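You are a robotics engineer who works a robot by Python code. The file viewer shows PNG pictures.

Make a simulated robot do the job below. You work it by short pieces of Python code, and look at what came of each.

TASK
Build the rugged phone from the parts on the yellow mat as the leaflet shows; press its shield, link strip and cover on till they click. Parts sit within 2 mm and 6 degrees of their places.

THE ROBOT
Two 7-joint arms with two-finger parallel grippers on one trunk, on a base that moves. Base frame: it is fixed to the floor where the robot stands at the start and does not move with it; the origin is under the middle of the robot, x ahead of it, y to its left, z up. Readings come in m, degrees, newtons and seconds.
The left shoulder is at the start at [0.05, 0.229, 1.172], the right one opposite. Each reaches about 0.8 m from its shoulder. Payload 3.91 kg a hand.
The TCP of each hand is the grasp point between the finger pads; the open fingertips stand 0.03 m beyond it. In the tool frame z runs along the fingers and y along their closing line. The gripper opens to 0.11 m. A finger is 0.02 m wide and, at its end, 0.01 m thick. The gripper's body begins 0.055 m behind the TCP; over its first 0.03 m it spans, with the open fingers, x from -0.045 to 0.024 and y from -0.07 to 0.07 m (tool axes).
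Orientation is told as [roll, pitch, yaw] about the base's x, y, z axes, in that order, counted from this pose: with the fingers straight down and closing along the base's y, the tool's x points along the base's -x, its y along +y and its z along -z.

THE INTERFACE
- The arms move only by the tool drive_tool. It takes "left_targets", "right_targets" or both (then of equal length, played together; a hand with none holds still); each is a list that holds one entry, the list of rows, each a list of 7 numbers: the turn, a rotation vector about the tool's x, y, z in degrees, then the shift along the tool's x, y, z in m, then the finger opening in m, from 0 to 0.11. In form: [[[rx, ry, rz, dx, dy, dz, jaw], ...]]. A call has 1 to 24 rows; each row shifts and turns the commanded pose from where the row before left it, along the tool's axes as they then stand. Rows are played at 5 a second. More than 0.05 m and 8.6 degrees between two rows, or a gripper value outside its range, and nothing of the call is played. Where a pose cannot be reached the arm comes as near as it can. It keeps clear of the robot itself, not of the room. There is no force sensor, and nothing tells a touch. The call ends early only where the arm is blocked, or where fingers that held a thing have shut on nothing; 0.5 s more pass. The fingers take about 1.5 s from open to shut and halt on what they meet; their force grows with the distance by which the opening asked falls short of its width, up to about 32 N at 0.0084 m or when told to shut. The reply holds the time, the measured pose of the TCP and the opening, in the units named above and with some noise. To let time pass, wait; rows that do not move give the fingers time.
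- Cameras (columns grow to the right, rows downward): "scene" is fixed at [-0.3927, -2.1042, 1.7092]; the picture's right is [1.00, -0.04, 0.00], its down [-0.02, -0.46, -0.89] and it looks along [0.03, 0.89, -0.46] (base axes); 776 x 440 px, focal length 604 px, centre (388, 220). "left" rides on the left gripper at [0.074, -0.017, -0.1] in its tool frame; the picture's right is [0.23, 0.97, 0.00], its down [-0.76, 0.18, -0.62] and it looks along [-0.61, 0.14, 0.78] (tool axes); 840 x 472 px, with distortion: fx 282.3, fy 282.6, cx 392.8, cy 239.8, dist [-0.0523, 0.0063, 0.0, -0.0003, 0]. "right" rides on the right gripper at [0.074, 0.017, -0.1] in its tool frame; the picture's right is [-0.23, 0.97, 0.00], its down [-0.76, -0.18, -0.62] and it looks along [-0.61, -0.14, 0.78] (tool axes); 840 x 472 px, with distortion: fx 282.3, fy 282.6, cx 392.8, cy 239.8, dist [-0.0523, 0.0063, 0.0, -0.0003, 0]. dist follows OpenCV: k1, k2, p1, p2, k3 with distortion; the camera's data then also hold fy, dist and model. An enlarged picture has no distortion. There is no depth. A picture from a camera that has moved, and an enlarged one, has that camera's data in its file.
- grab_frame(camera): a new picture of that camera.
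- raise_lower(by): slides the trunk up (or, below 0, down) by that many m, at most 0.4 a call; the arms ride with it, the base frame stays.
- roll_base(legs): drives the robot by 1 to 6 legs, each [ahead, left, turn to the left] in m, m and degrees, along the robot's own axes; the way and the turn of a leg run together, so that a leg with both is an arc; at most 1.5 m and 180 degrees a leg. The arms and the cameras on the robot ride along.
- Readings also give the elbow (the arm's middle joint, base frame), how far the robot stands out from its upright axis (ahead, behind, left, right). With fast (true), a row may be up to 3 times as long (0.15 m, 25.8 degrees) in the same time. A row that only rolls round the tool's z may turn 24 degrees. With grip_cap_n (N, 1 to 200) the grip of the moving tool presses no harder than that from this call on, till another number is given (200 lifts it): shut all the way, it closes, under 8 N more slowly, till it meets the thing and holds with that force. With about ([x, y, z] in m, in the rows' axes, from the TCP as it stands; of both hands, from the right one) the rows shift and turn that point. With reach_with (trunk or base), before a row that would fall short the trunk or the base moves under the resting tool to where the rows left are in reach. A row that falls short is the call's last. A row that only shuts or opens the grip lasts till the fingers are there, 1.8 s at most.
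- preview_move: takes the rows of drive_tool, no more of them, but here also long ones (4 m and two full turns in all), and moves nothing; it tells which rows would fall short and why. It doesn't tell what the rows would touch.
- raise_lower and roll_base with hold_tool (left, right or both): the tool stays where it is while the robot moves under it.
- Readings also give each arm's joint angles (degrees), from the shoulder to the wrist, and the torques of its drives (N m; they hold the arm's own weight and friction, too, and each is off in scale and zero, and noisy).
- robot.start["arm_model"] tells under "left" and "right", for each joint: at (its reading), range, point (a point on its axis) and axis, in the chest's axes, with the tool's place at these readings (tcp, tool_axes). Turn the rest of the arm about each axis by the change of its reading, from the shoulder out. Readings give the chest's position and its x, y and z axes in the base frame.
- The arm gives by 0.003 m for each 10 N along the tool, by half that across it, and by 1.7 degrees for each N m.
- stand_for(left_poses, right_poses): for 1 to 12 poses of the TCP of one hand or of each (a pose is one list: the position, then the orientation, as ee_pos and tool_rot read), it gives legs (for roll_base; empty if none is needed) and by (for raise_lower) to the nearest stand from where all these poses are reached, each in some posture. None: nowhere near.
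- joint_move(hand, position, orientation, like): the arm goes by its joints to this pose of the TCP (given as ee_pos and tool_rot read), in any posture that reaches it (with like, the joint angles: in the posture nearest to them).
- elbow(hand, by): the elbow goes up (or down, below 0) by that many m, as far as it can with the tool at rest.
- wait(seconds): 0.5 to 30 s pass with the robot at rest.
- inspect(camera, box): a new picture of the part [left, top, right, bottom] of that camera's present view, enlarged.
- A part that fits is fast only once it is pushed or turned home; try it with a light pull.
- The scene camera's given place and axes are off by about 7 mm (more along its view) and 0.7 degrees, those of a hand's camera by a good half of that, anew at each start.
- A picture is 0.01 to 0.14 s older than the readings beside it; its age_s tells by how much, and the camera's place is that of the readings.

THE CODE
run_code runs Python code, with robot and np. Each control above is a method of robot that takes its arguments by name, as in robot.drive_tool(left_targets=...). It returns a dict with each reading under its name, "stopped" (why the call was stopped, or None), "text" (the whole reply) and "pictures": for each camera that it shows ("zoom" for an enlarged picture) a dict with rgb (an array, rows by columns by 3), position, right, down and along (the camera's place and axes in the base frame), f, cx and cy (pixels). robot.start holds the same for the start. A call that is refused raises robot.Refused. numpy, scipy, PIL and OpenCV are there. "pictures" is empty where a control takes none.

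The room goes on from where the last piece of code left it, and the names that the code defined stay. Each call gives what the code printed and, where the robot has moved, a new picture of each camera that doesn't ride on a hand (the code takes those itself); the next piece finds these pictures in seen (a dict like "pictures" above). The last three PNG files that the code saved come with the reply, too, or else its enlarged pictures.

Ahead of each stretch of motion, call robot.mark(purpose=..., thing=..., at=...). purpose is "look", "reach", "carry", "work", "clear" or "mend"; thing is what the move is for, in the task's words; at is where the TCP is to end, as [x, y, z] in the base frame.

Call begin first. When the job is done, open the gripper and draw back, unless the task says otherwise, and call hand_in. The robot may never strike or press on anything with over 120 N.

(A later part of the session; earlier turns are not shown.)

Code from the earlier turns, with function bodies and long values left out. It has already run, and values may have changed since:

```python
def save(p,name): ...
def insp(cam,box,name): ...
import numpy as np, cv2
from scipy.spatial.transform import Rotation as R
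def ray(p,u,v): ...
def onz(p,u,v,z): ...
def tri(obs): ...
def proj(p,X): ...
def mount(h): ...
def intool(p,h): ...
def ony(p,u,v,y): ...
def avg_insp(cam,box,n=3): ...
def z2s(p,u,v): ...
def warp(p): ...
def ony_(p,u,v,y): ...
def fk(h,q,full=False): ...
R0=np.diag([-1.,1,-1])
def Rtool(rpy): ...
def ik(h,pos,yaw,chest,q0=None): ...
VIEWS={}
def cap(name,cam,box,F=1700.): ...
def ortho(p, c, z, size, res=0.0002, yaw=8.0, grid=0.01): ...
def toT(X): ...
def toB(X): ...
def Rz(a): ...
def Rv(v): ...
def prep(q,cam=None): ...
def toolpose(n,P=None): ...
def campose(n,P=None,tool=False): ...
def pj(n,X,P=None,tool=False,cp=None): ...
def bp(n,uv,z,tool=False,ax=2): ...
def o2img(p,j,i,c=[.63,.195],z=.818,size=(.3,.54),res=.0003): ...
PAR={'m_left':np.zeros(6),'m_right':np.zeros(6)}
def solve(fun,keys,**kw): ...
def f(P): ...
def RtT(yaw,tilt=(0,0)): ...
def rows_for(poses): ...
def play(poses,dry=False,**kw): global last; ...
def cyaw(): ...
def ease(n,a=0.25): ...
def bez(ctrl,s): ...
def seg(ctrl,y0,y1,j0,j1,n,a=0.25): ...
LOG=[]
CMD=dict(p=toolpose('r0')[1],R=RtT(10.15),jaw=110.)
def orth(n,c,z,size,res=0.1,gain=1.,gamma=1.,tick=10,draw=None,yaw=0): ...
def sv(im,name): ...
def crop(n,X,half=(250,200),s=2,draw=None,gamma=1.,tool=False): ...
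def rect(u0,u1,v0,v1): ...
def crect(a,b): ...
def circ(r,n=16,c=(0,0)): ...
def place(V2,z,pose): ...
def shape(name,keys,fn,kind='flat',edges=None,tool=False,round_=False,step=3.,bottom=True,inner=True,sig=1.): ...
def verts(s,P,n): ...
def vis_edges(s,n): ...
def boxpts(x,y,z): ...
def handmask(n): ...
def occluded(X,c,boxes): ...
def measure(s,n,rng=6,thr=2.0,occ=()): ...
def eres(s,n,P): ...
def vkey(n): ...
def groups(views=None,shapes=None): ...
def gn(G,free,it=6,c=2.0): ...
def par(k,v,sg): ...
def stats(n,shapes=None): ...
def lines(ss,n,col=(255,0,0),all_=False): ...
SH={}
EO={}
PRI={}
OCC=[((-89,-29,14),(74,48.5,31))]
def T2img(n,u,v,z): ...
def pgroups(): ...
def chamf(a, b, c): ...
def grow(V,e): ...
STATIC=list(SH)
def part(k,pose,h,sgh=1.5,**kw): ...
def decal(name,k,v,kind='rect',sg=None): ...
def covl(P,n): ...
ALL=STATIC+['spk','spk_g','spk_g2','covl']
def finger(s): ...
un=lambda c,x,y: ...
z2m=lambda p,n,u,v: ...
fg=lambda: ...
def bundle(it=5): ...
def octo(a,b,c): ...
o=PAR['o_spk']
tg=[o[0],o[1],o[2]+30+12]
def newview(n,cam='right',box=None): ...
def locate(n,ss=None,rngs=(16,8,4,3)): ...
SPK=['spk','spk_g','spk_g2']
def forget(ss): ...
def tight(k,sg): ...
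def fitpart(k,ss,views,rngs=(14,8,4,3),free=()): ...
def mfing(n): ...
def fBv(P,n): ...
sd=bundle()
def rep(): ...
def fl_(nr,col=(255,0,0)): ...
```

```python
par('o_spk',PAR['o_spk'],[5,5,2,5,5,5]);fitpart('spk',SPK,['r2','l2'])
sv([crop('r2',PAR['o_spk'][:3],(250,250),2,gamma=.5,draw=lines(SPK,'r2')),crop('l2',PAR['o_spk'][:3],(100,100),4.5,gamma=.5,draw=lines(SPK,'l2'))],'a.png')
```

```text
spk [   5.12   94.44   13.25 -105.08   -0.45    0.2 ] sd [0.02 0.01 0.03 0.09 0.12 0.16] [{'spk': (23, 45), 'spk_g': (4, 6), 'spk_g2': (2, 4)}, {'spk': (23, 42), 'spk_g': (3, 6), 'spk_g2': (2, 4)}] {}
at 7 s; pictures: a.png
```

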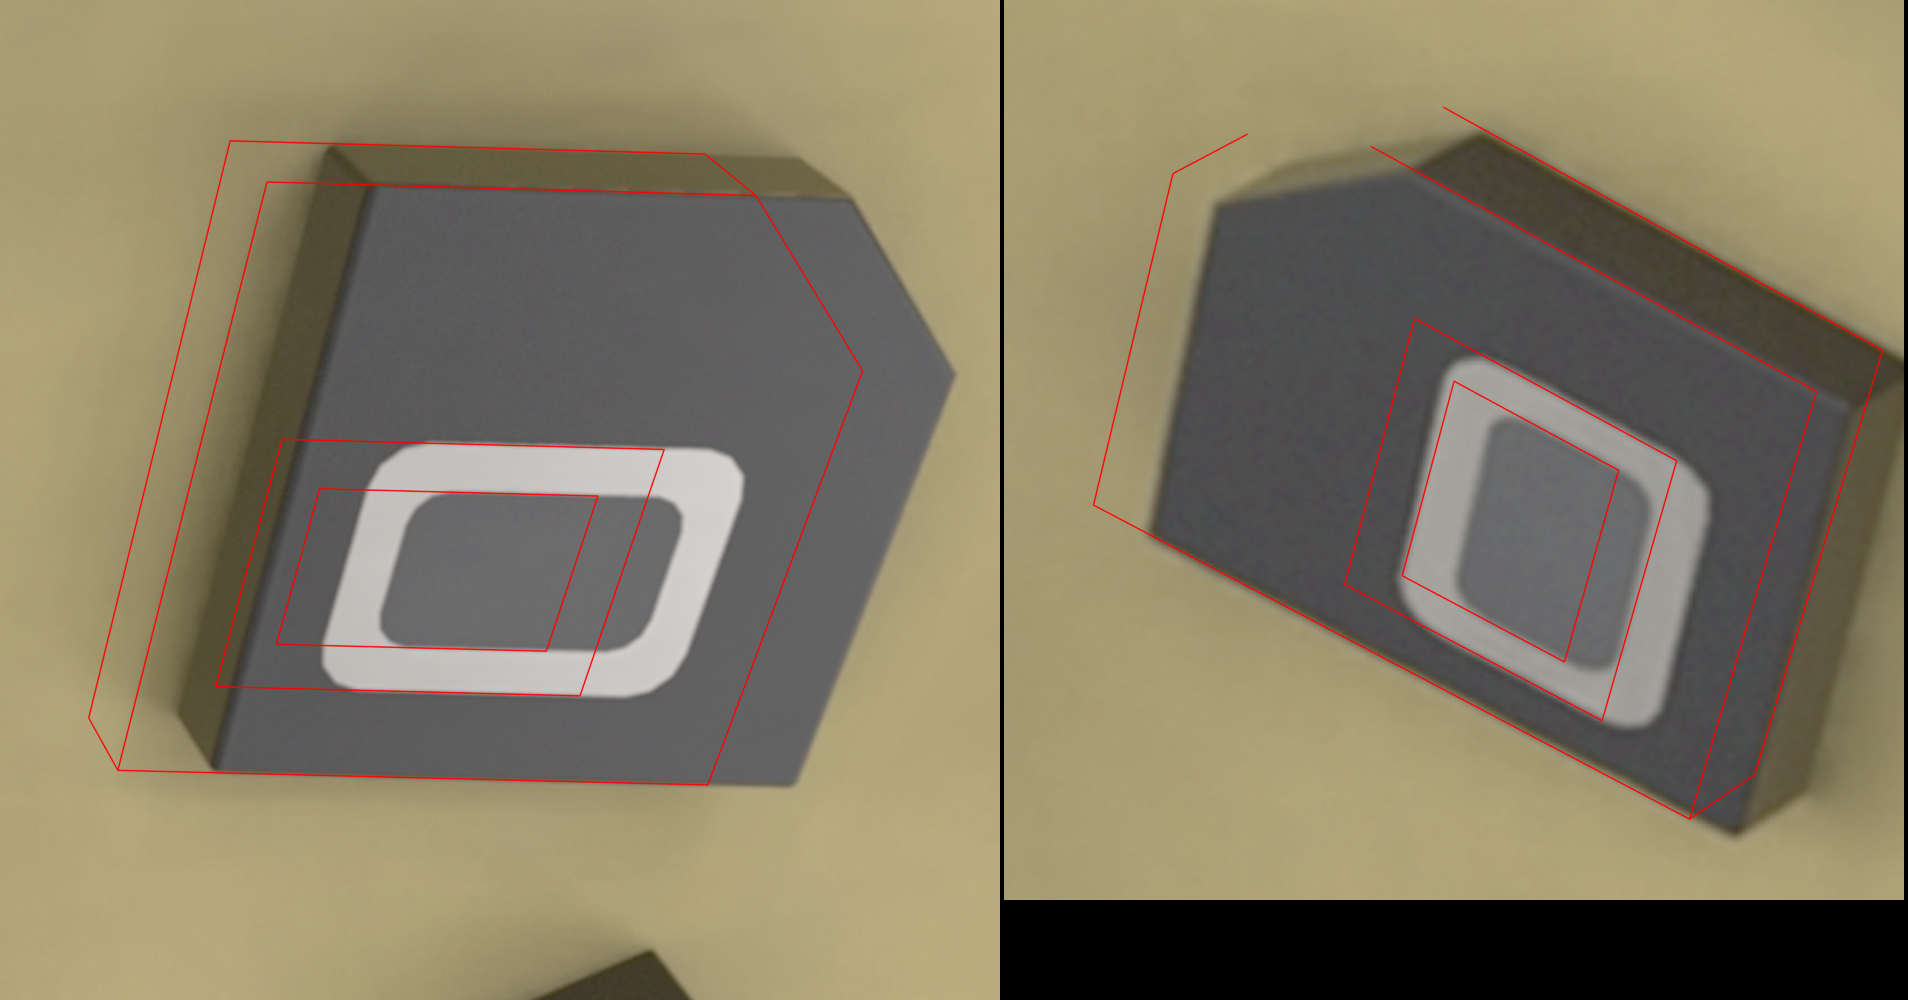

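```python
par('o_spk',[0.7,95.7,12.9,-105,0,0],[5,5,2,5,0,0]);fitpart('spk',SPK,['r2','l2'])
PRI['h_spk']=(np.array([5.5,0]),np.array([.5,.1]))
for n in('r2',):
    for s in ALL: measure(s,n,3)
sd=bundle();rep()
sv([crop('r2',PAR['o_spk'][:3],(250,250),2,gamma=.5,draw=lines(SPK,'r2')),crop('l2',PAR['o_spk'][:3],(100,100),4.5,gamma=.5,draw=lines(SPK,'l2'))],'a.png')
locate('r2',rngs=(3,));print(toolpose('r1')[1]-[5,35,150])
```

```text
spk [   1.24   95.47   13.26 -105.23    0.      0.  ] sd [0.01 0.01 0.03 0.05 0.   0.  ] [{'spk': (44, 45), 'spk_g': (5, 6), 'spk_g2': (2, 4)}, {'spk': (12, 42), 'spk_g': (0, 6), 'spk_g2': (0, 4)}] {}
m_right [-0.67  0.62 -0.24  0.11 -0.1  -0.01] [0.17 0.08 0.27 0.03 0.03 0.02]
m_left [-3.75 -0.51  3.91 -0.26  0.    0.52] [0.52 0.51 0.55 0.05 0.05 0.06]
fing [ 9.73 30.    0.95  0.03 -0.02] [0.02 0.   0.1  0.02 0.04]
ph [-6.1   8.23 32.03 -0.35] [0.29 0.27 0.38 0.04]
o_spk [   1.26   95.45   13.27 -105.23    0.      0.  ] [0.29 0.27 0.38 0.06 0.   0.  ]
mat [ -2.08   7.99   6.52  -0.36 272.07 507.99] [0.29 0.28 0.38 0.04 0.07 0.13]
pedh [7.25] [0.05]
h_spk [ 5.33 -0.06] [0.04 0.01]
rim [157.71  73.67   2.25   2.16] [0.03 0.02 0.01 0.01]
r2 inl 224 / 235 d [ 0.12 -0.3  -0.09 -0.04  0.02 -0.03] sd [0.01 0.01 0.01 0.01 0.01 0.  ]
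   tcp [72.3  97.78 54.33] tip [72.22 97.76 24.34] tip-cmd [-1.41  0.73 -0.9 ] rot-cmd [-0.04  0.17 -0.07]
[-0.35 -0.5   0.77]
at 7 s; pictures: a.png
```

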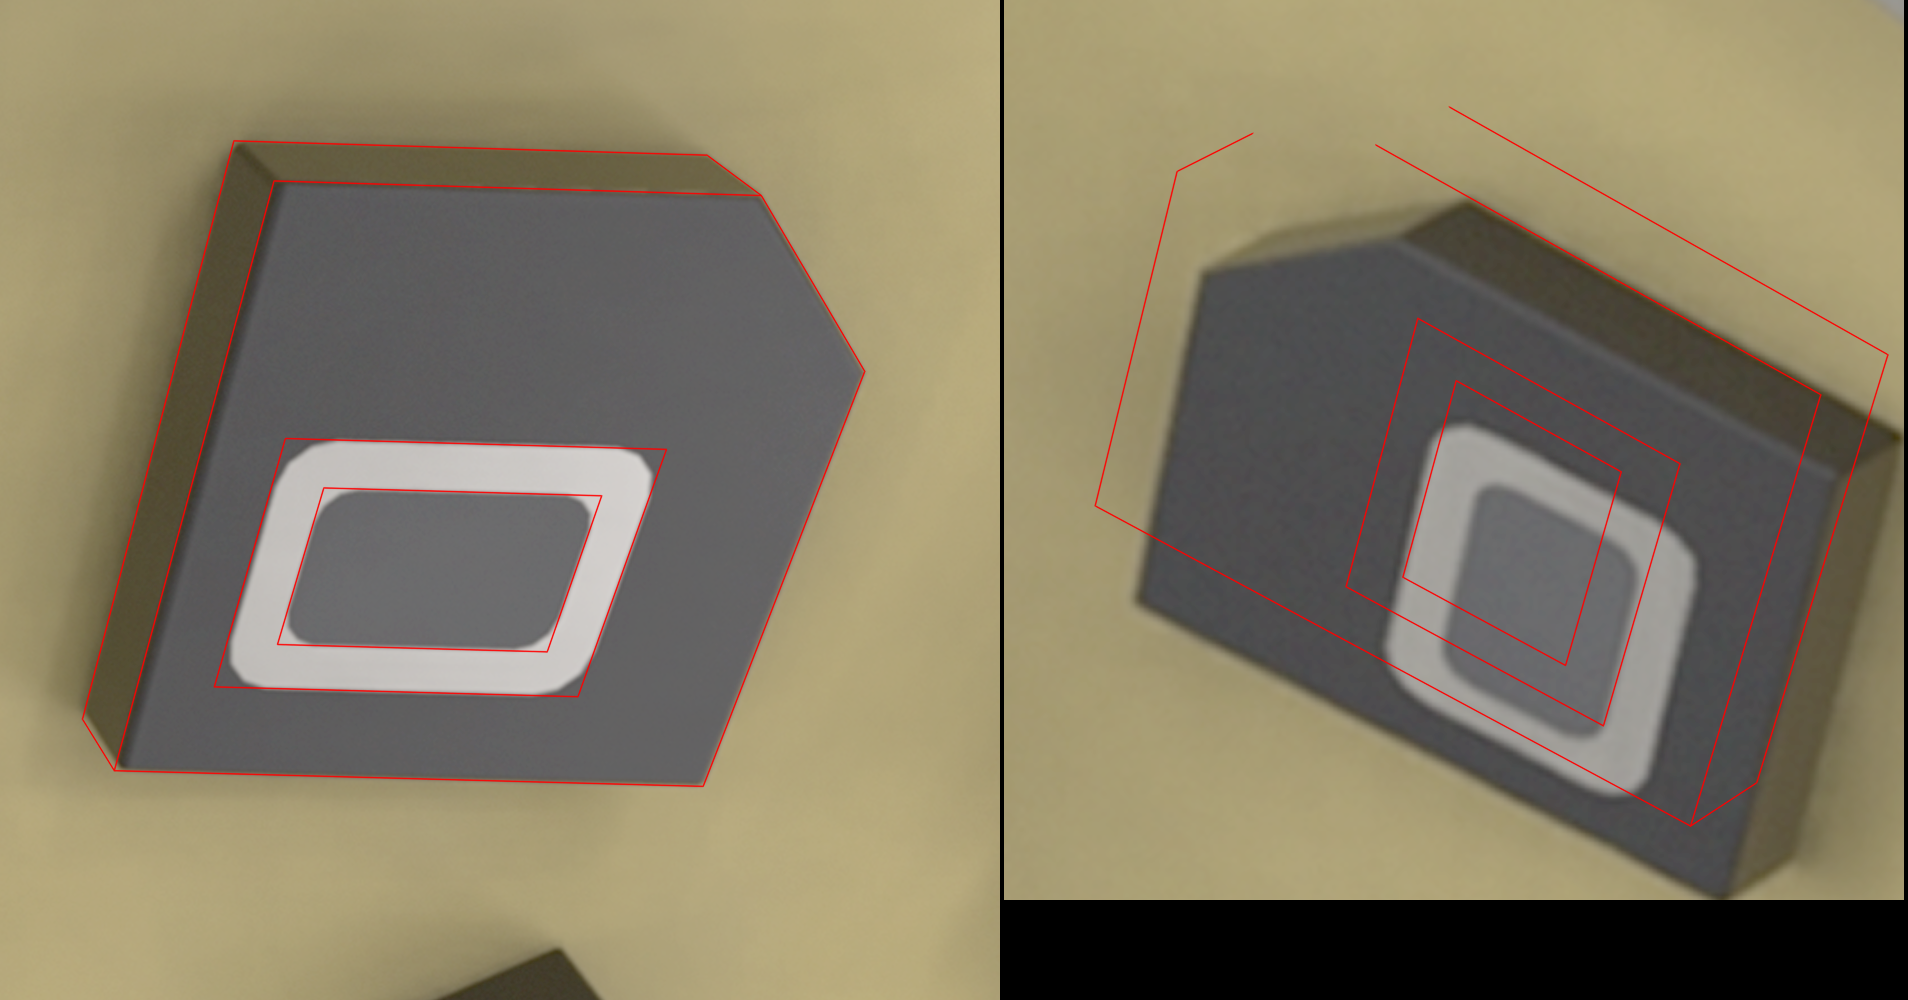

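```python
newview('r2b');VIEWS['r2b']['same']='r2';newview('l2b','left');VIEWS['l2b']['same']='l2'
print(VIEWS['r2b']['tcp'],VIEWS['r2']['tcp'])
sv([orth(n,(0,100),13,(70,60),0.13,gamma=.7,draw=lines(SPK,n)) for n in('r2','r2b','l2','l2b')],'a.png')
```

```text
[0.69 0.3  0.87] [0.69 0.3  0.87]
at 7 s; pictures: a.png
```

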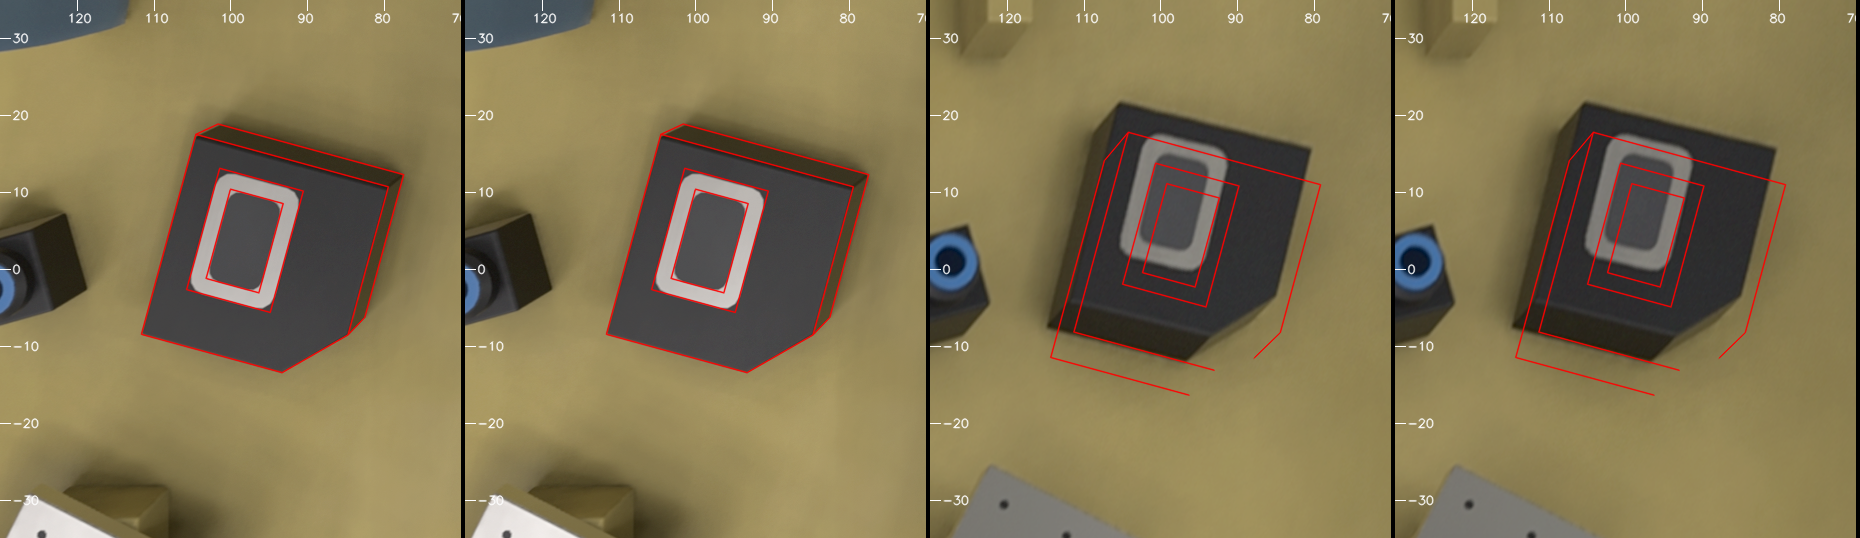

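```python
print(robot.grab_frame(camera='left')['pictures']['left']['age_s'],robot.grab_frame(camera='right')['pictures']['right']['age_s'])
last=robot.wait(seconds=1.0);print(last['clock'],toT(last['right_ee_pos']),last['right_tool_rot'],last['right_width'])
forget(SPK)
for n in('r2b','l2b'): VIEWS.pop(n)
LM=STATIC+['covl']
newview('r3',box=[200,0,760,280]);locate('r3',LM);newview('l3','left');locate('l3',LM,rngs=(6,3))
sv([orth(n,(0,120),13,(250,160),0.2,gamma=.7,draw=lines(SPK,n)) for n in('r3','l3')],'a.png')
```

```text
0.049 0.029
7.6 [73.1  99.09 55.7 ] [0.1, 0.2, 97.5] 0.0379
r3 inl 137 / 189 d [-0.59 -0.62 -0.81  0.19  0.21  0.03] sd [0.01 0.01 0.02 0.01 0.01 0.  ]
   tcp [72.95 98.32 54.48] tip [72.77 98.35 24.48] tip-cmd [-0.85  1.31 -0.75] rot-cmd [ 0.05  0.33 -0.14]
l3 inl 517 / 545 d [-0.73  0.22 -0.09  0.01  0.05  0.04] sd [0.05 0.04 0.08 0.01 0.01 0.01]
at 8 s; pictures: scene, a.png
```

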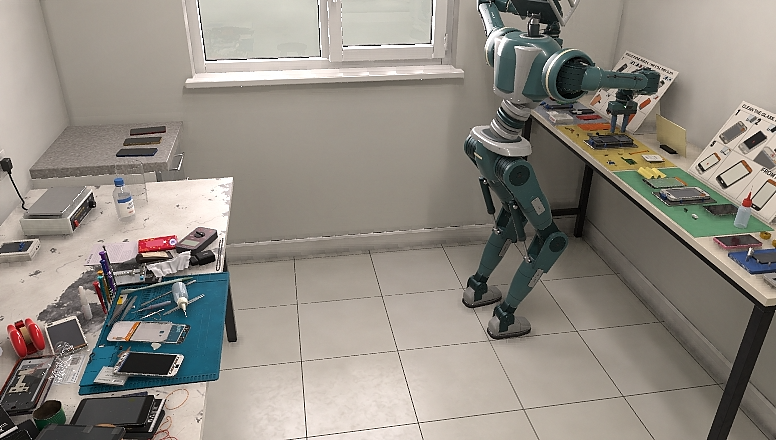

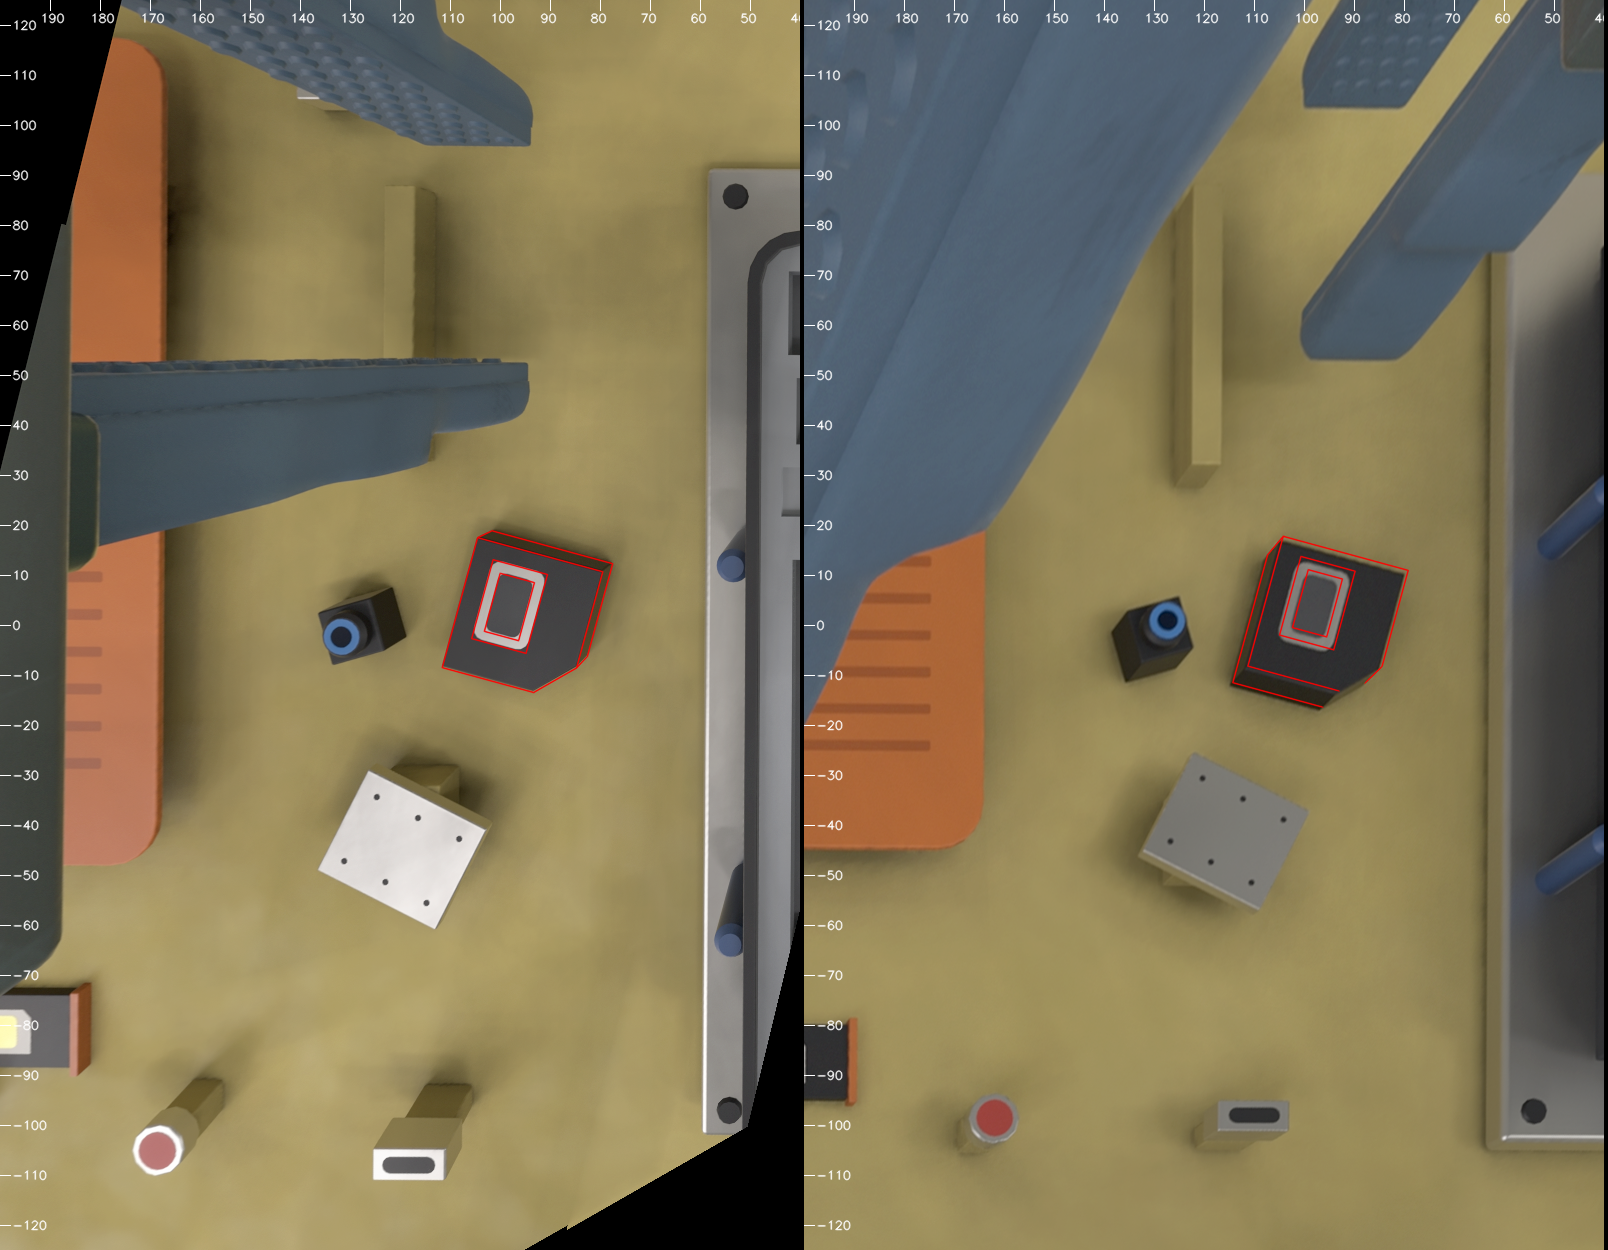

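```python
open('loc.py','w').write('''
def grads(n):
    q=VIEWS[n]
    if GC.get('n')!=n:
        g=cv2.GaussianBlur(q['rgb'].astype(np.float32),(0,0),1.5);GC.update(n=n,gx=cv2.Sobel(g,-1,1,0)/8,gy=cv2.Sobel(g,-1,0,1)/8)
    return GC['gx'],GC['gy']
def samples(ss,n,step=2.):
    X=[];D=[];q=VIEWS[n]
    for s in ss:
        V=verts(s,PAR,n)
        for i,j in vis_edges(s,n):
            L=np.linalg.norm(V[j]-V[i]);k=max(1,int(L/max(step,SH[s]['step']*.7)))
            for a in range(k): X.append(V[i]+(V[j]-V[i])*(a+.5)/k);D.append((V[j]-V[i])/L)
    X=np.array(X);D=np.array(D);c=pj(n,X);H,W=q['rgb'].shape[:2]
    ok=(c[:,0]>5)&(c[:,0]<W-5)&(c[:,1]>5)&(c[:,1]<H-5)
    if 'mask' not in q:q['mask']=handmask(n)
    ok[ok]&=q['mask'][c[ok,1].astype(int),c[ok,0].astype(int)]==0;ok&=~occluded(X,campose(n)[1],OCC)
    return X[ok],D[ok]
def score(n,Xs,X,D):
    gx,gy=grads(n);d=pj(n,X+D*.1)-pj(n,X);d/=np.linalg.norm(d,axis=1)[:,None]+1e-9;out=[]
    for i in range(0,len(Xs),2000):
        c=np.round(pj(n,Xs[i:i+2000])).astype(int);x=np.clip(c[...,0],0,gx.shape[1]-1);y=np.clip(c[...,1],0,gx.shape[0]-1)
        g=np.linalg.norm(-gx[y,x]*d[None,:,1,None]+gy[y,x]*d[None,:,0,None],axis=2);out.append(np.sqrt(np.minimum(g,25)+.5).mean(1))
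    return np.concatenate(out)
def tipinfo(n):
    Rt,t=toolpose(n);c=VIEWS[n]['cmd'];e=t+30*Rt[:,2]-c['p']-30*c['R'][:,2];er=np.degrees(R.from_matrix(Rt@c['R'].T).as_rotvec())
    print('   tip',t+30*Rt[:,2],'tip-cmd',e,'rot-cmd',er);return e,er
def locate(n,ss=None,span=2.4,rngs=(5,3,3)):
    ss=ss or LM
    if span:
        X,D=samples(ss,n,3.);a=np.arange(-span,span+.01,.24);G=np.stack(np.meshgrid(a,a,a[::2]),-1).reshape(-1,3)
        sc_=score(n,X[None]-G[:,None],X,D);PAR['v_'+n][:3]+=G[sc_.argmax()]
    for rng in rngs:
        for s in ss: measure(s,n,rng)
        sd=gn(groups([n],ss),['v_'+n],c=max(2,rng/1.5))
    st=stats(n,ss);print(n,'inl',sum(a for a,b in st.values()),'/',sum(b for a,b in st.values()),'d',PAR['v_'+n],'sd',sd['v_'+n])
    if n[0]=='r': tipinfo(n)
    return st
def fitpart(k,ss,views,span=3.,yaws=(0,),rngs=(5,3,3),free=()):
    if span:
        n=views[0];o=PAR['o_'+k];X,D=samples(ss,n,1.5);a=np.arange(-span,span+.01,.15);G=np.stack(np.meshgrid(a,a,[0]),-1).reshape(-1,3);best=None
        for y in yaws:
            Y=(X-o[:3])@Rz(y).T+o[:3];sc_=score(n,Y[None]+G[:,None],Y,D@Rz(y).T)
            if best is None or sc_.max()>best[0]:best=(sc_.max(),G[sc_.argmax()],y)
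        o[:3]+=best[1];o[3]+=best[2]
    for rng in rngs:
        for n in views:
            for s in ss: measure(s,n,rng)
        sd=gn(groups(views,ss),['o_'+k]+list(free),c=max(2,rng/1.5))
    print(k,PAR['o_'+k],'sd',sd['o_'+k],[stats(n,ss) for n in views],{f:PAR[f] for f in free})
''')
GC={};exec(open('loc.py').read())
PAR['v_r3'][:]=0;print(locate('r3'))
fitpart('spk',SPK,['r3','l3'])
```

```text
r3 inl 176 / 189 d [-1.03 -0.6  -0.62  0.11  0.09  0.02] sd [0.01 0.01 0.02 0.01 0.01 0.  ]
   tip [72.39 98.31 24.67] tip-cmd [-1.23  1.28 -0.56] rot-cmd [-0.03  0.22 -0.15]
{'pk_gold': (20, 20), 'pk_bcam': (18, 18), 'pk_green': (13, 18), 'pk_bat': (45, 45), 'sFL': (12, 12), 'sNL': (6, 10), 'mat': (18, 18), 'bar': (21, 22), 'rimO': (23, 26)}
spk [   1.01   95.78   12.62 -105.41    0.      0.  ] sd [0.01 0.01 0.02 0.06 0.   0.  ] [{'spk': (31, 45), 'spk_g': (4, 6), 'spk_g2': (3, 4)}, {'spk': (41, 42), 'spk_g': (6, 6), 'spk_g2': (4, 4)}] {}
at 8 s; pictures: none, as the robot has not moved
```

```python
mfing('r3');sd=bundle(8);rep()
for n in('r1','r2','r3'): print(n,PAR['v_'+n]);VIEWS[n].setdefault('cmd',LOG[0][0]);tipinfo(n);print(stats(n))
for s in('sFL',):
    for n in('r2','r3'): print(EO[(s,n)]['uv'].mean(0)-[VIEWS[n]['cx'],VIEWS[n]['cy']])
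sv([crop('r3',np.r_[PAR['sNL'],13],(100,100),4,gamma=.7,draw=lines(LM,'r3')),crop('r3',PAR['o_spk'][:3],(250,200),2,gamma=.5,draw=lines(SPK,'r3'))],'a.png')
```

```text
m_right [-0.67  0.6  -0.14  0.09 -0.12  0.  ] [0.14 0.07 0.23 0.02 0.03 0.02]
m_left [-4.05 -0.26  3.8  -0.25  0.01  0.53] [0.47 0.47 0.5  0.05 0.05 0.06]
fing [ 9.72 30.    0.92  0.04 -0.06] [0.02 0.   0.08 0.02 0.03]
ph [-5.84  8.37 32.07 -0.36] [0.25 0.24 0.32 0.03]
o_spk [   1.25   95.96   12.69 -105.31    0.      0.  ] [0.25 0.24 0.32 0.06 0.   0.  ]
mat [ -1.84   8.11   6.55  -0.37 272.11 508.07] [0.25 0.25 0.33 0.03 0.06 0.11]
pedh [7.26] [0.04]
h_spk [5.34 0.02] [0.03 0.01]
rim [157.74  73.7    2.25   2.16] [0.03 0.01 0.01 0.01]
r1 [ 0.35 -0.23  0.2  -0.06 -0.02 -0.06]
   tip [  4.79  34.56 120.94] tip-cmd [-0.21 -0.44  0.94] rot-cmd [-0.1   0.16 -0.14]
{'pk_gold': (22, 22), 'pk_bcam': (16, 16), 'pk_ear': (12, 12), 'pk_blue': (6, 6), 'pk_motor': (7, 7), 'pk_green': (21, 21), 'pk_bat': (101, 101), 'sFL': (7, 7), 'sNL': (12, 12), 'sFR': (12, 12), 'mat': (60, 60), 'bar': (39, 39), 'pS': (16, 16), 'pA': (8, 9), 'covl': (25, 25), 'fA': (22, 22), 'fB0': (2, 2), 'rimI': (9, 9), 'rimO': (52, 52)}
r2 [ 0.41 -0.2   0.06 -0.06  0.03 -0.03]
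   tip [72.5  97.84 24.48] tip-cmd [-1.12  0.81 -0.75] rot-cmd [-0.07  0.18 -0.07]
{'fA': (22, 22), 'fB0': (2, 2), 'fBv': (3, 3), 'pk_gold': (20, 20), 'pk_bcam': (18, 18), 'pk_green': (14, 20), 'pk_bat': (41, 41), 'sFL': (12, 12), 'mat': (10, 10), 'bar': (21, 22), 'rimI': (17, 17), 'rimO': (18, 20)}
r3 [-0.75 -0.51 -0.47  0.09  0.08  0.02]
   tip [72.68 98.4  24.82] tip-cmd [-0.95  1.36 -0.41] rot-cmd [-0.05  0.2  -0.15]
{'pk_gold': (20, 20), 'pk_bcam': (18, 18), 'pk_green': (13, 18), 'pk_bat': (45, 45), 'sFL': (12, 12), 'sNL': (7, 10), 'mat': (18, 18), 'bar': (21, 22), 'rimO': (22, 26), 'spk': (44, 45), 'spk_g': (5, 6), 'spk_g2': (4, 4), 'fA': (22, 22), 'fB0': (2, 2), 'fBv': (2, 3)}
[-305.92 -785.27]
[-306.48 -793.88]
at 8 s; pictures: a.png
```

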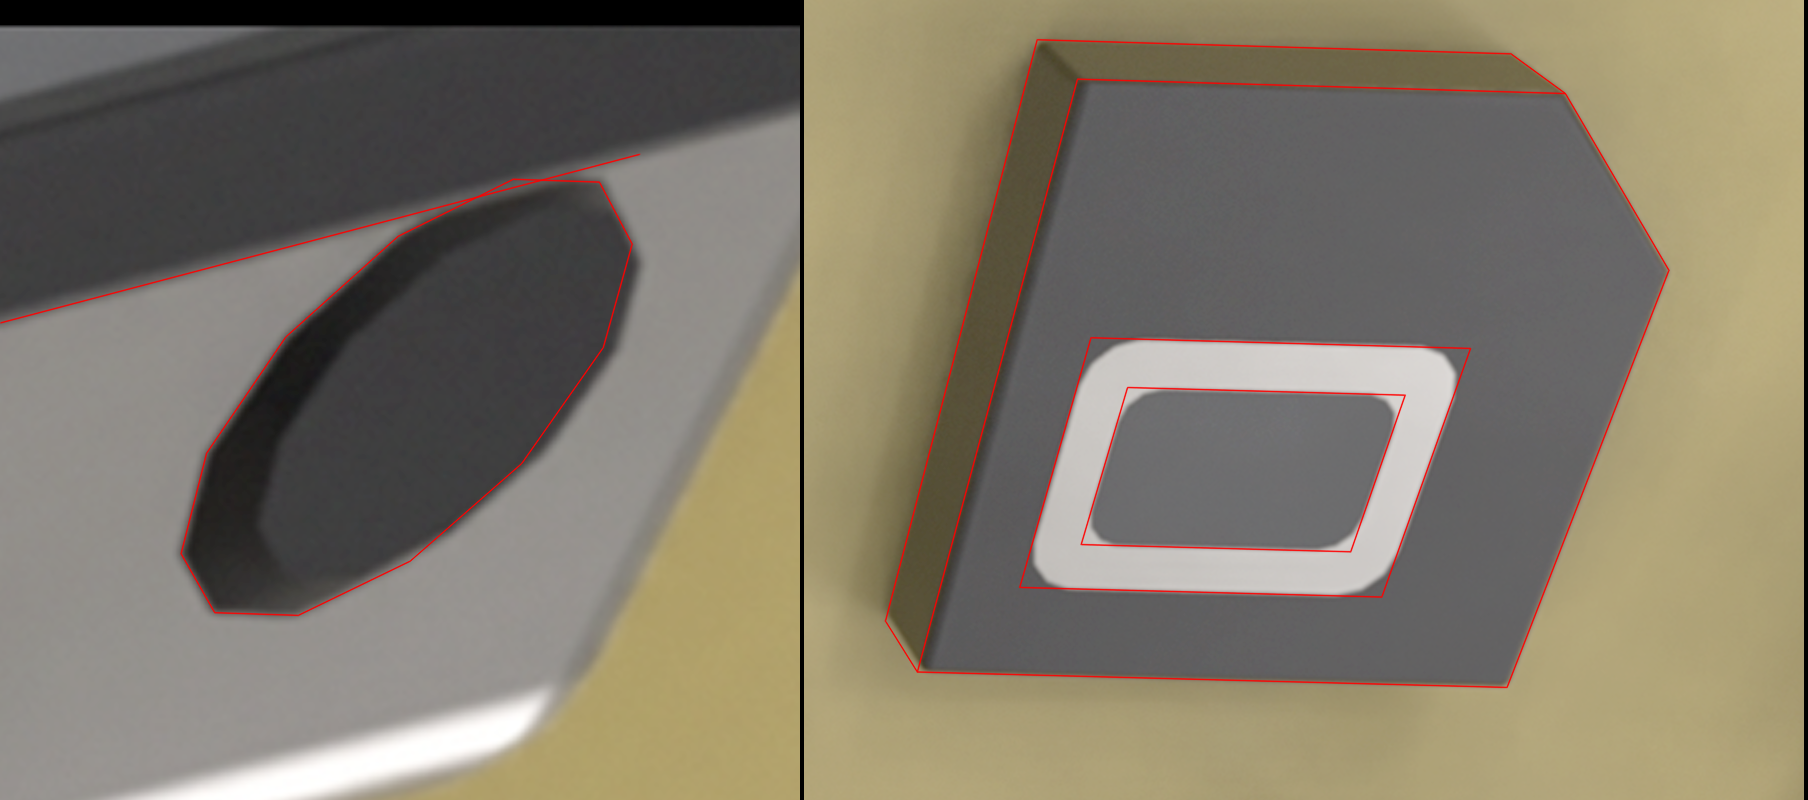

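```python
src=open('edge.py').read()
src=src.replace("""            if S['bottom']:E.append((i+m,j+m))
""","""            if S['bottom']:E.append((i+m,j+m))
        elif S.get('sil') : E.append((i+m,j+m))
        elif S.get('dark') or hp<1.2: E.append((i,j))
""")
open('edge.py','w').write(src);exec(src)
par('scr',[PAR['scr'][0]+.25,2.45,.5],[1,.2,.2])
for k in('sFL','sNL','sNR','sFR'):
    shape(k,[k,'scr'],lambda P,n,k=k:tuple(place(circ(P['scr'][1],12),z,np.r_[P[k],P['scr'][0],0]) for z in(0,-P['scr'][2])),'solid',round_=True,inner=False);SH[k].update(sil=True,static=True)
SH['rimI']['sil']=True;SH['spk']['sil']=True
for k in('gold','bcam','ear','spk','bat'):SH['pk_'+k]['dark']=False
for n in VIEWS:
    if 'v_'+n in PRI and (n[0]=='r' or n in('l0','ls')): PRI['v_'+n][1][3:]=.09
for n in('r0','l0','r1','r2','l2','r3','l3'):
    for s in LM: measure(s,n,3)
sd=bundle();rep();print(PAR['scr'])
def newview(n,cam='right',box=None):
    box=box or ([140,0,700,280] if cam=='right' else [0,0,300,250])
    q=prep(cap(n,cam,box));q['cmd']=dict(CMD)
    if cam=='left': q['R0']=VIEWS['l0']['R0'];q['t0']=VIEWS['l0']['t0'];par('v_'+n,PAR['v_l0'],[1,1,1,.2,.2,.2])
    else: par('v_'+n,np.zeros(6),[.6,.6,.6,.09,.09,.09]);par('w_'+n,[q['w']*1000],.15)
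    return q
e,er=tipinfo('r3');UP=np.array([0,0,30.])
o=PAR['o_spk'];tg=np.array([o[0],o[1],o[2]-2.0])+UP-np.array([-.5,.5,-.4])
robot.mark(purpose='reach',thing='speaker',at=list(toB(tg)))
p0=CMD['p']
play(seg([p0,[20,tg[1],57],[tg[0],tg[1],57],tg],cyaw(),o[3]+180+.12,38,38,7))
newview('r4');locate('r4');fitpart('spk',SPK,['r4'],span=1)
sv([crop('r4',PAR['o_spk'][:3],(450,300),2,gamma=.6,draw=lines(SPK,'r4')+fl_('r4'))],'a.png')
```

```text
m_right [-0.75  0.62 -0.16  0.1  -0.09  0.01] [0.15 0.08 0.23 0.03 0.04 0.02]
m_left [-3.9  -0.16  3.86 -0.25 -0.01  0.53] [0.5  0.51 0.5  0.07 0.07 0.08]
fing [ 9.72 30.    0.92  0.03 -0.05] [0.02 0.   0.08 0.02 0.04]
ph [-5.89  8.4  32.04 -0.37] [0.25 0.24 0.31 0.04]
o_spk [   1.22   95.99   12.65 -105.31    0.      0.  ] [0.25 0.24 0.31 0.06 0.   0.  ]
mat [ -1.87   8.12   6.49  -0.37 272.15 508.14] [0.25 0.25 0.31 0.04 0.06 0.11]
pedh [7.28] [0.04]
h_spk [5.34 0.02] [0.03 0.01]
rim [157.73  73.7    2.25   2.17] [0.03 0.01 0.01 0.01]
[13.04  2.54  0.05]
   tip [72.65 98.42 24.81] tip-cmd [-0.97  1.38 -0.43] rot-cmd [-0.04  0.21 -0.15]
t 9.4 stopped None cmd [ 1.72 95.49 41.05] ee [ 0.88 96.82 42.6 ] [0.1, -0.2, 82.9] w 0.0379 q [82.5, 12.1, -103.3, 89.0, 82.7, -74.9, 14.0] tq [17.56, -1.6, 7.6, -0.06, -0.01, -0.08, 0.02] trunk [-0.392, 0.111]
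r4 inl 232 / 246 d [ 0.47 -0.06 -1.28  0.05  0.04 -0.01] sd [0.01 0.   0.01 0.01 0.01 0.  ]
   tip [ 1.43 96.33 11.69] tip-cmd [-0.29  0.84  0.64] rot-cmd [0.21 0.1  0.04]
spk [   1.2    96.11   12.48 -105.4     0.      0.  ] sd [0.02 0.03 0.07 0.06 0.   0.  ] [{'spk': (33, 39), 'spk_g': (6, 6), 'spk_g2': (6, 6)}] {}
at 9 s; pictures: scene, a.png
```

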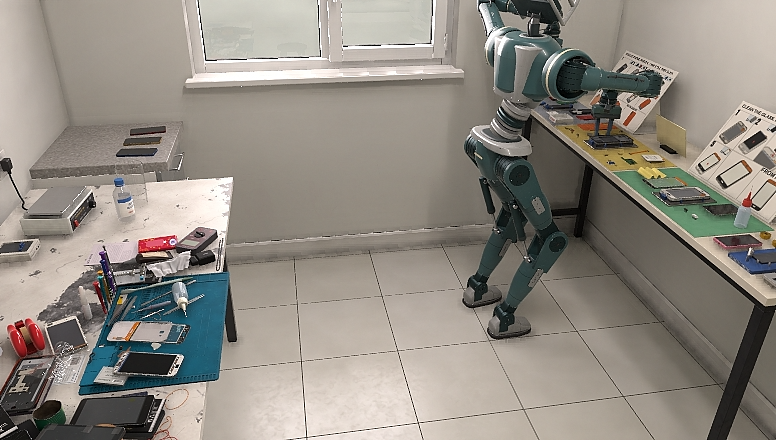

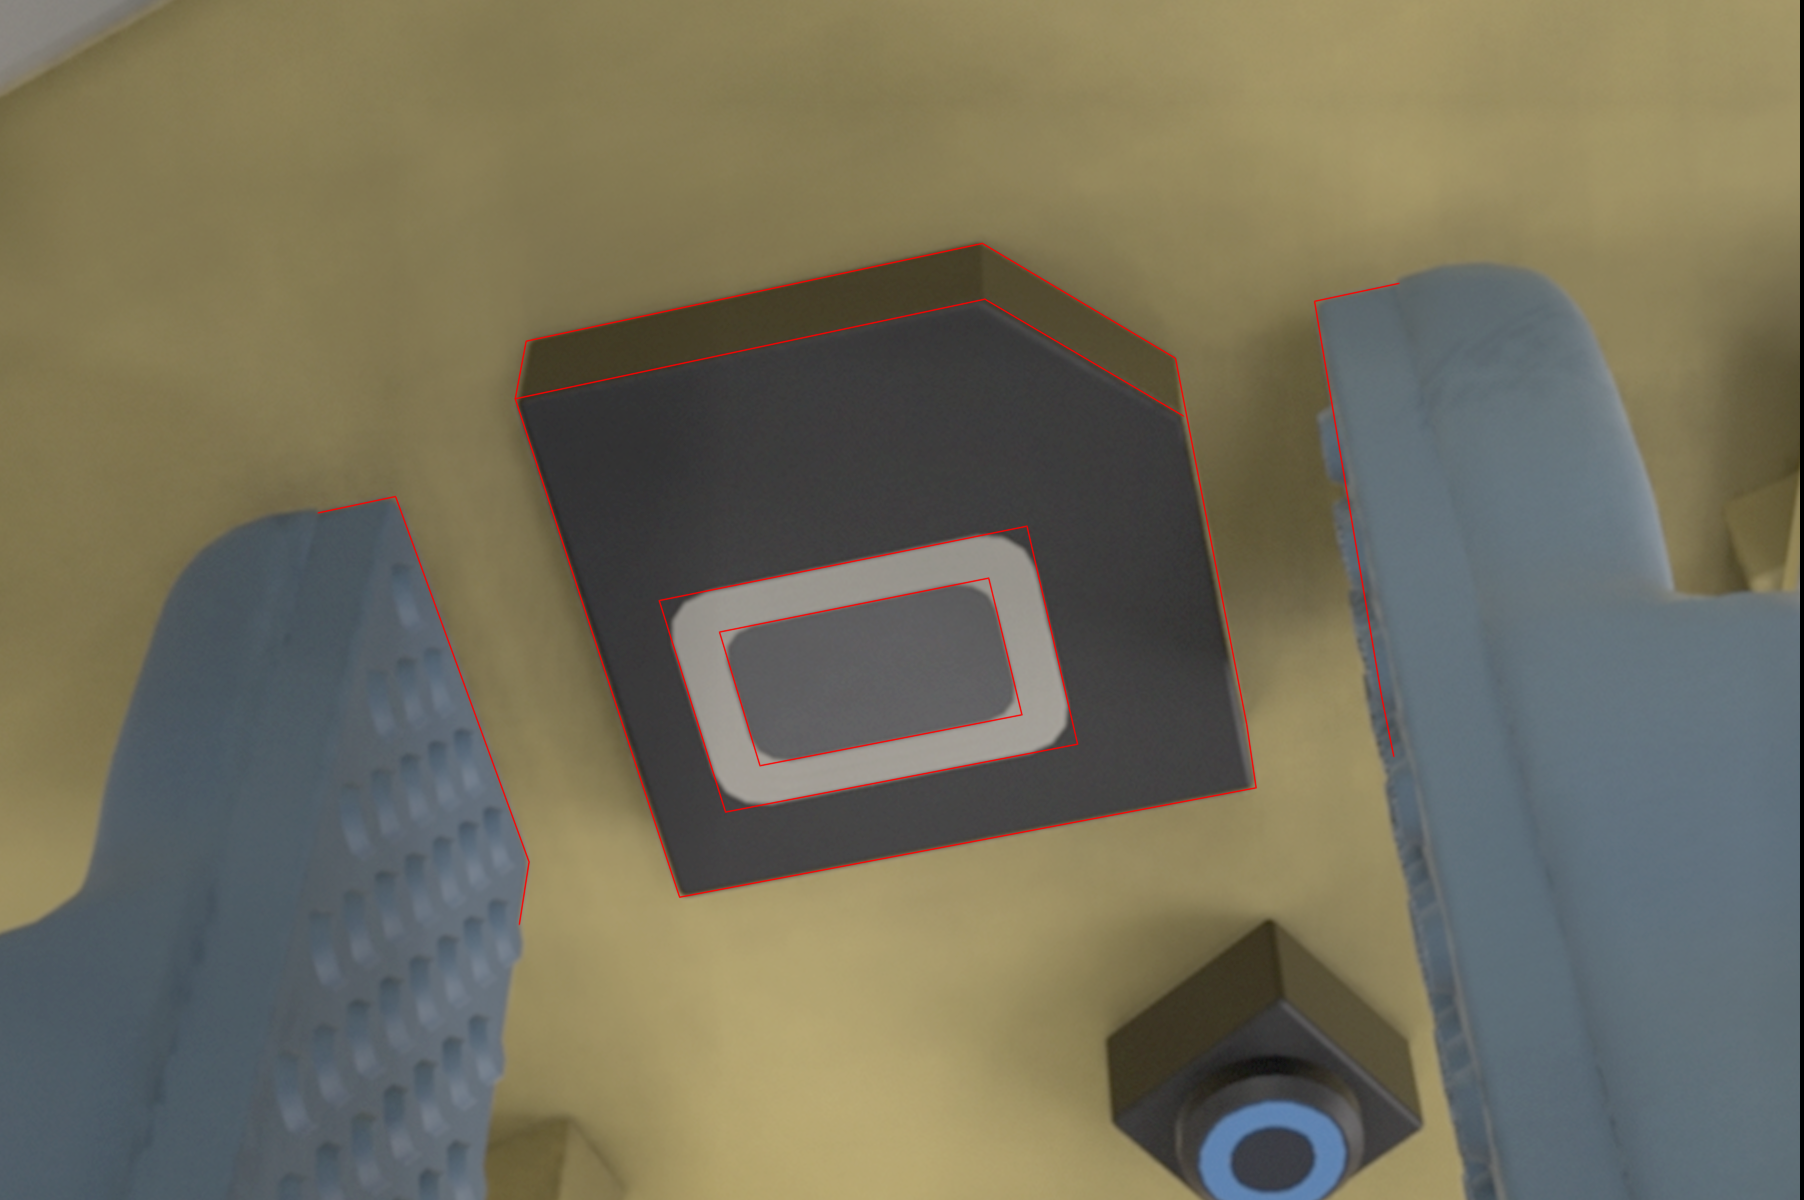

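```python
mfing('r4');fitpart('spk',SPK,['r4','r3','l3'],span=0)
p=CMD['p']+[-.2,-.2,-1.1]
play([(p,CMD['R'],38),(p,CMD['R'],0)],grip_cap_n=12)
sd=bundle();rep();spk0=PAR['o_spk'].copy();forget(SPK);tight('h_spk',.02)
newview('r5');locate('r5');mfing('r5');print(PAR['w_r5'])
par('o_spk',spk0,[3,3,.5,3,2,2]);fitpart('spk',SPK,['r5'],span=1)
sv([crop('r5',PAR['o_spk'][:3],(450,300),2,gamma=.6,draw=lines(SPK,'r5')+fl_('r5'))],'a.png')
```

```text
spk [   1.21   96.     12.64 -105.32    0.      0.  ] sd [0.01 0.01 0.01 0.04 0.   0.  ] [{'spk': (25, 39), 'spk_g': (5, 6), 'spk_g2': (6, 6)}, {'spk': (44, 45), 'spk_g': (5, 6), 'spk_g2': (6, 6)}, {'spk': (43, 44), 'spk_g': (6, 6), 'spk_g2': (6, 6)}] {}
t 11.0 stopped None cmd [ 1.52 95.29 39.95] ee [ 0.47 96.07 41.9 ] [0.0, -0.2, 82.9] w 0.0263 q [82.3, 12.1, -103.4, 89.0, 82.5, -74.9, 14.0] tq [16.81, -1.26, 7.85, -0.11, 0.05, 0.0, 0.01] trunk [-0.392, 0.111]
m_right [-0.77  0.6  -0.09  0.09 -0.1   0.01] [0.14 0.07 0.2  0.03 0.04 0.02]
m_left [-3.9  -0.12  3.77 -0.25 -0.01  0.53] [0.49 0.5  0.49 0.07 0.07 0.07]
fing [ 9.71 30.    0.89  0.03 -0.06] [0.02 0.   0.07 0.02 0.04]
ph [-5.95  8.43 32.18 -0.36] [0.23 0.23 0.29 0.04]
o_spk [   1.15   96.02   12.8  -105.32    0.      0.  ] [0.23 0.23 0.29 0.06 0.   0.  ]
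mat [ -1.94   8.17   6.65  -0.37 272.08 508.07] [0.23 0.23 0.29 0.04 0.05 0.1 ]
pedh [7.26] [0.03]
h_spk [5.4  0.01] [0.03 0.01]
rim [157.69  73.69   2.25   2.18] [0.02 0.01 0.01 0.  ]
r5 inl 229 / 243 d [ 0.24  0.38 -1.15  0.07  0.16 -0.05] sd [0.01 0.   0.01 0.01 0.01 0.  ]
   tip [ 1.27 96.27 10.85] tip-cmd [-0.25  0.98  0.9 ] rot-cmd [0.17 0.06 0.07]
[26.]
spk [   1.1    95.99   12.88 -105.36   -0.07   -0.13] sd [0.04 0.07 0.14 0.24 0.17 0.39] [{'spk': (21, 22), 'spk_g': (6, 6), 'spk_g2': (6, 6)}] {}
at 11 s; pictures: scene, a.png
```

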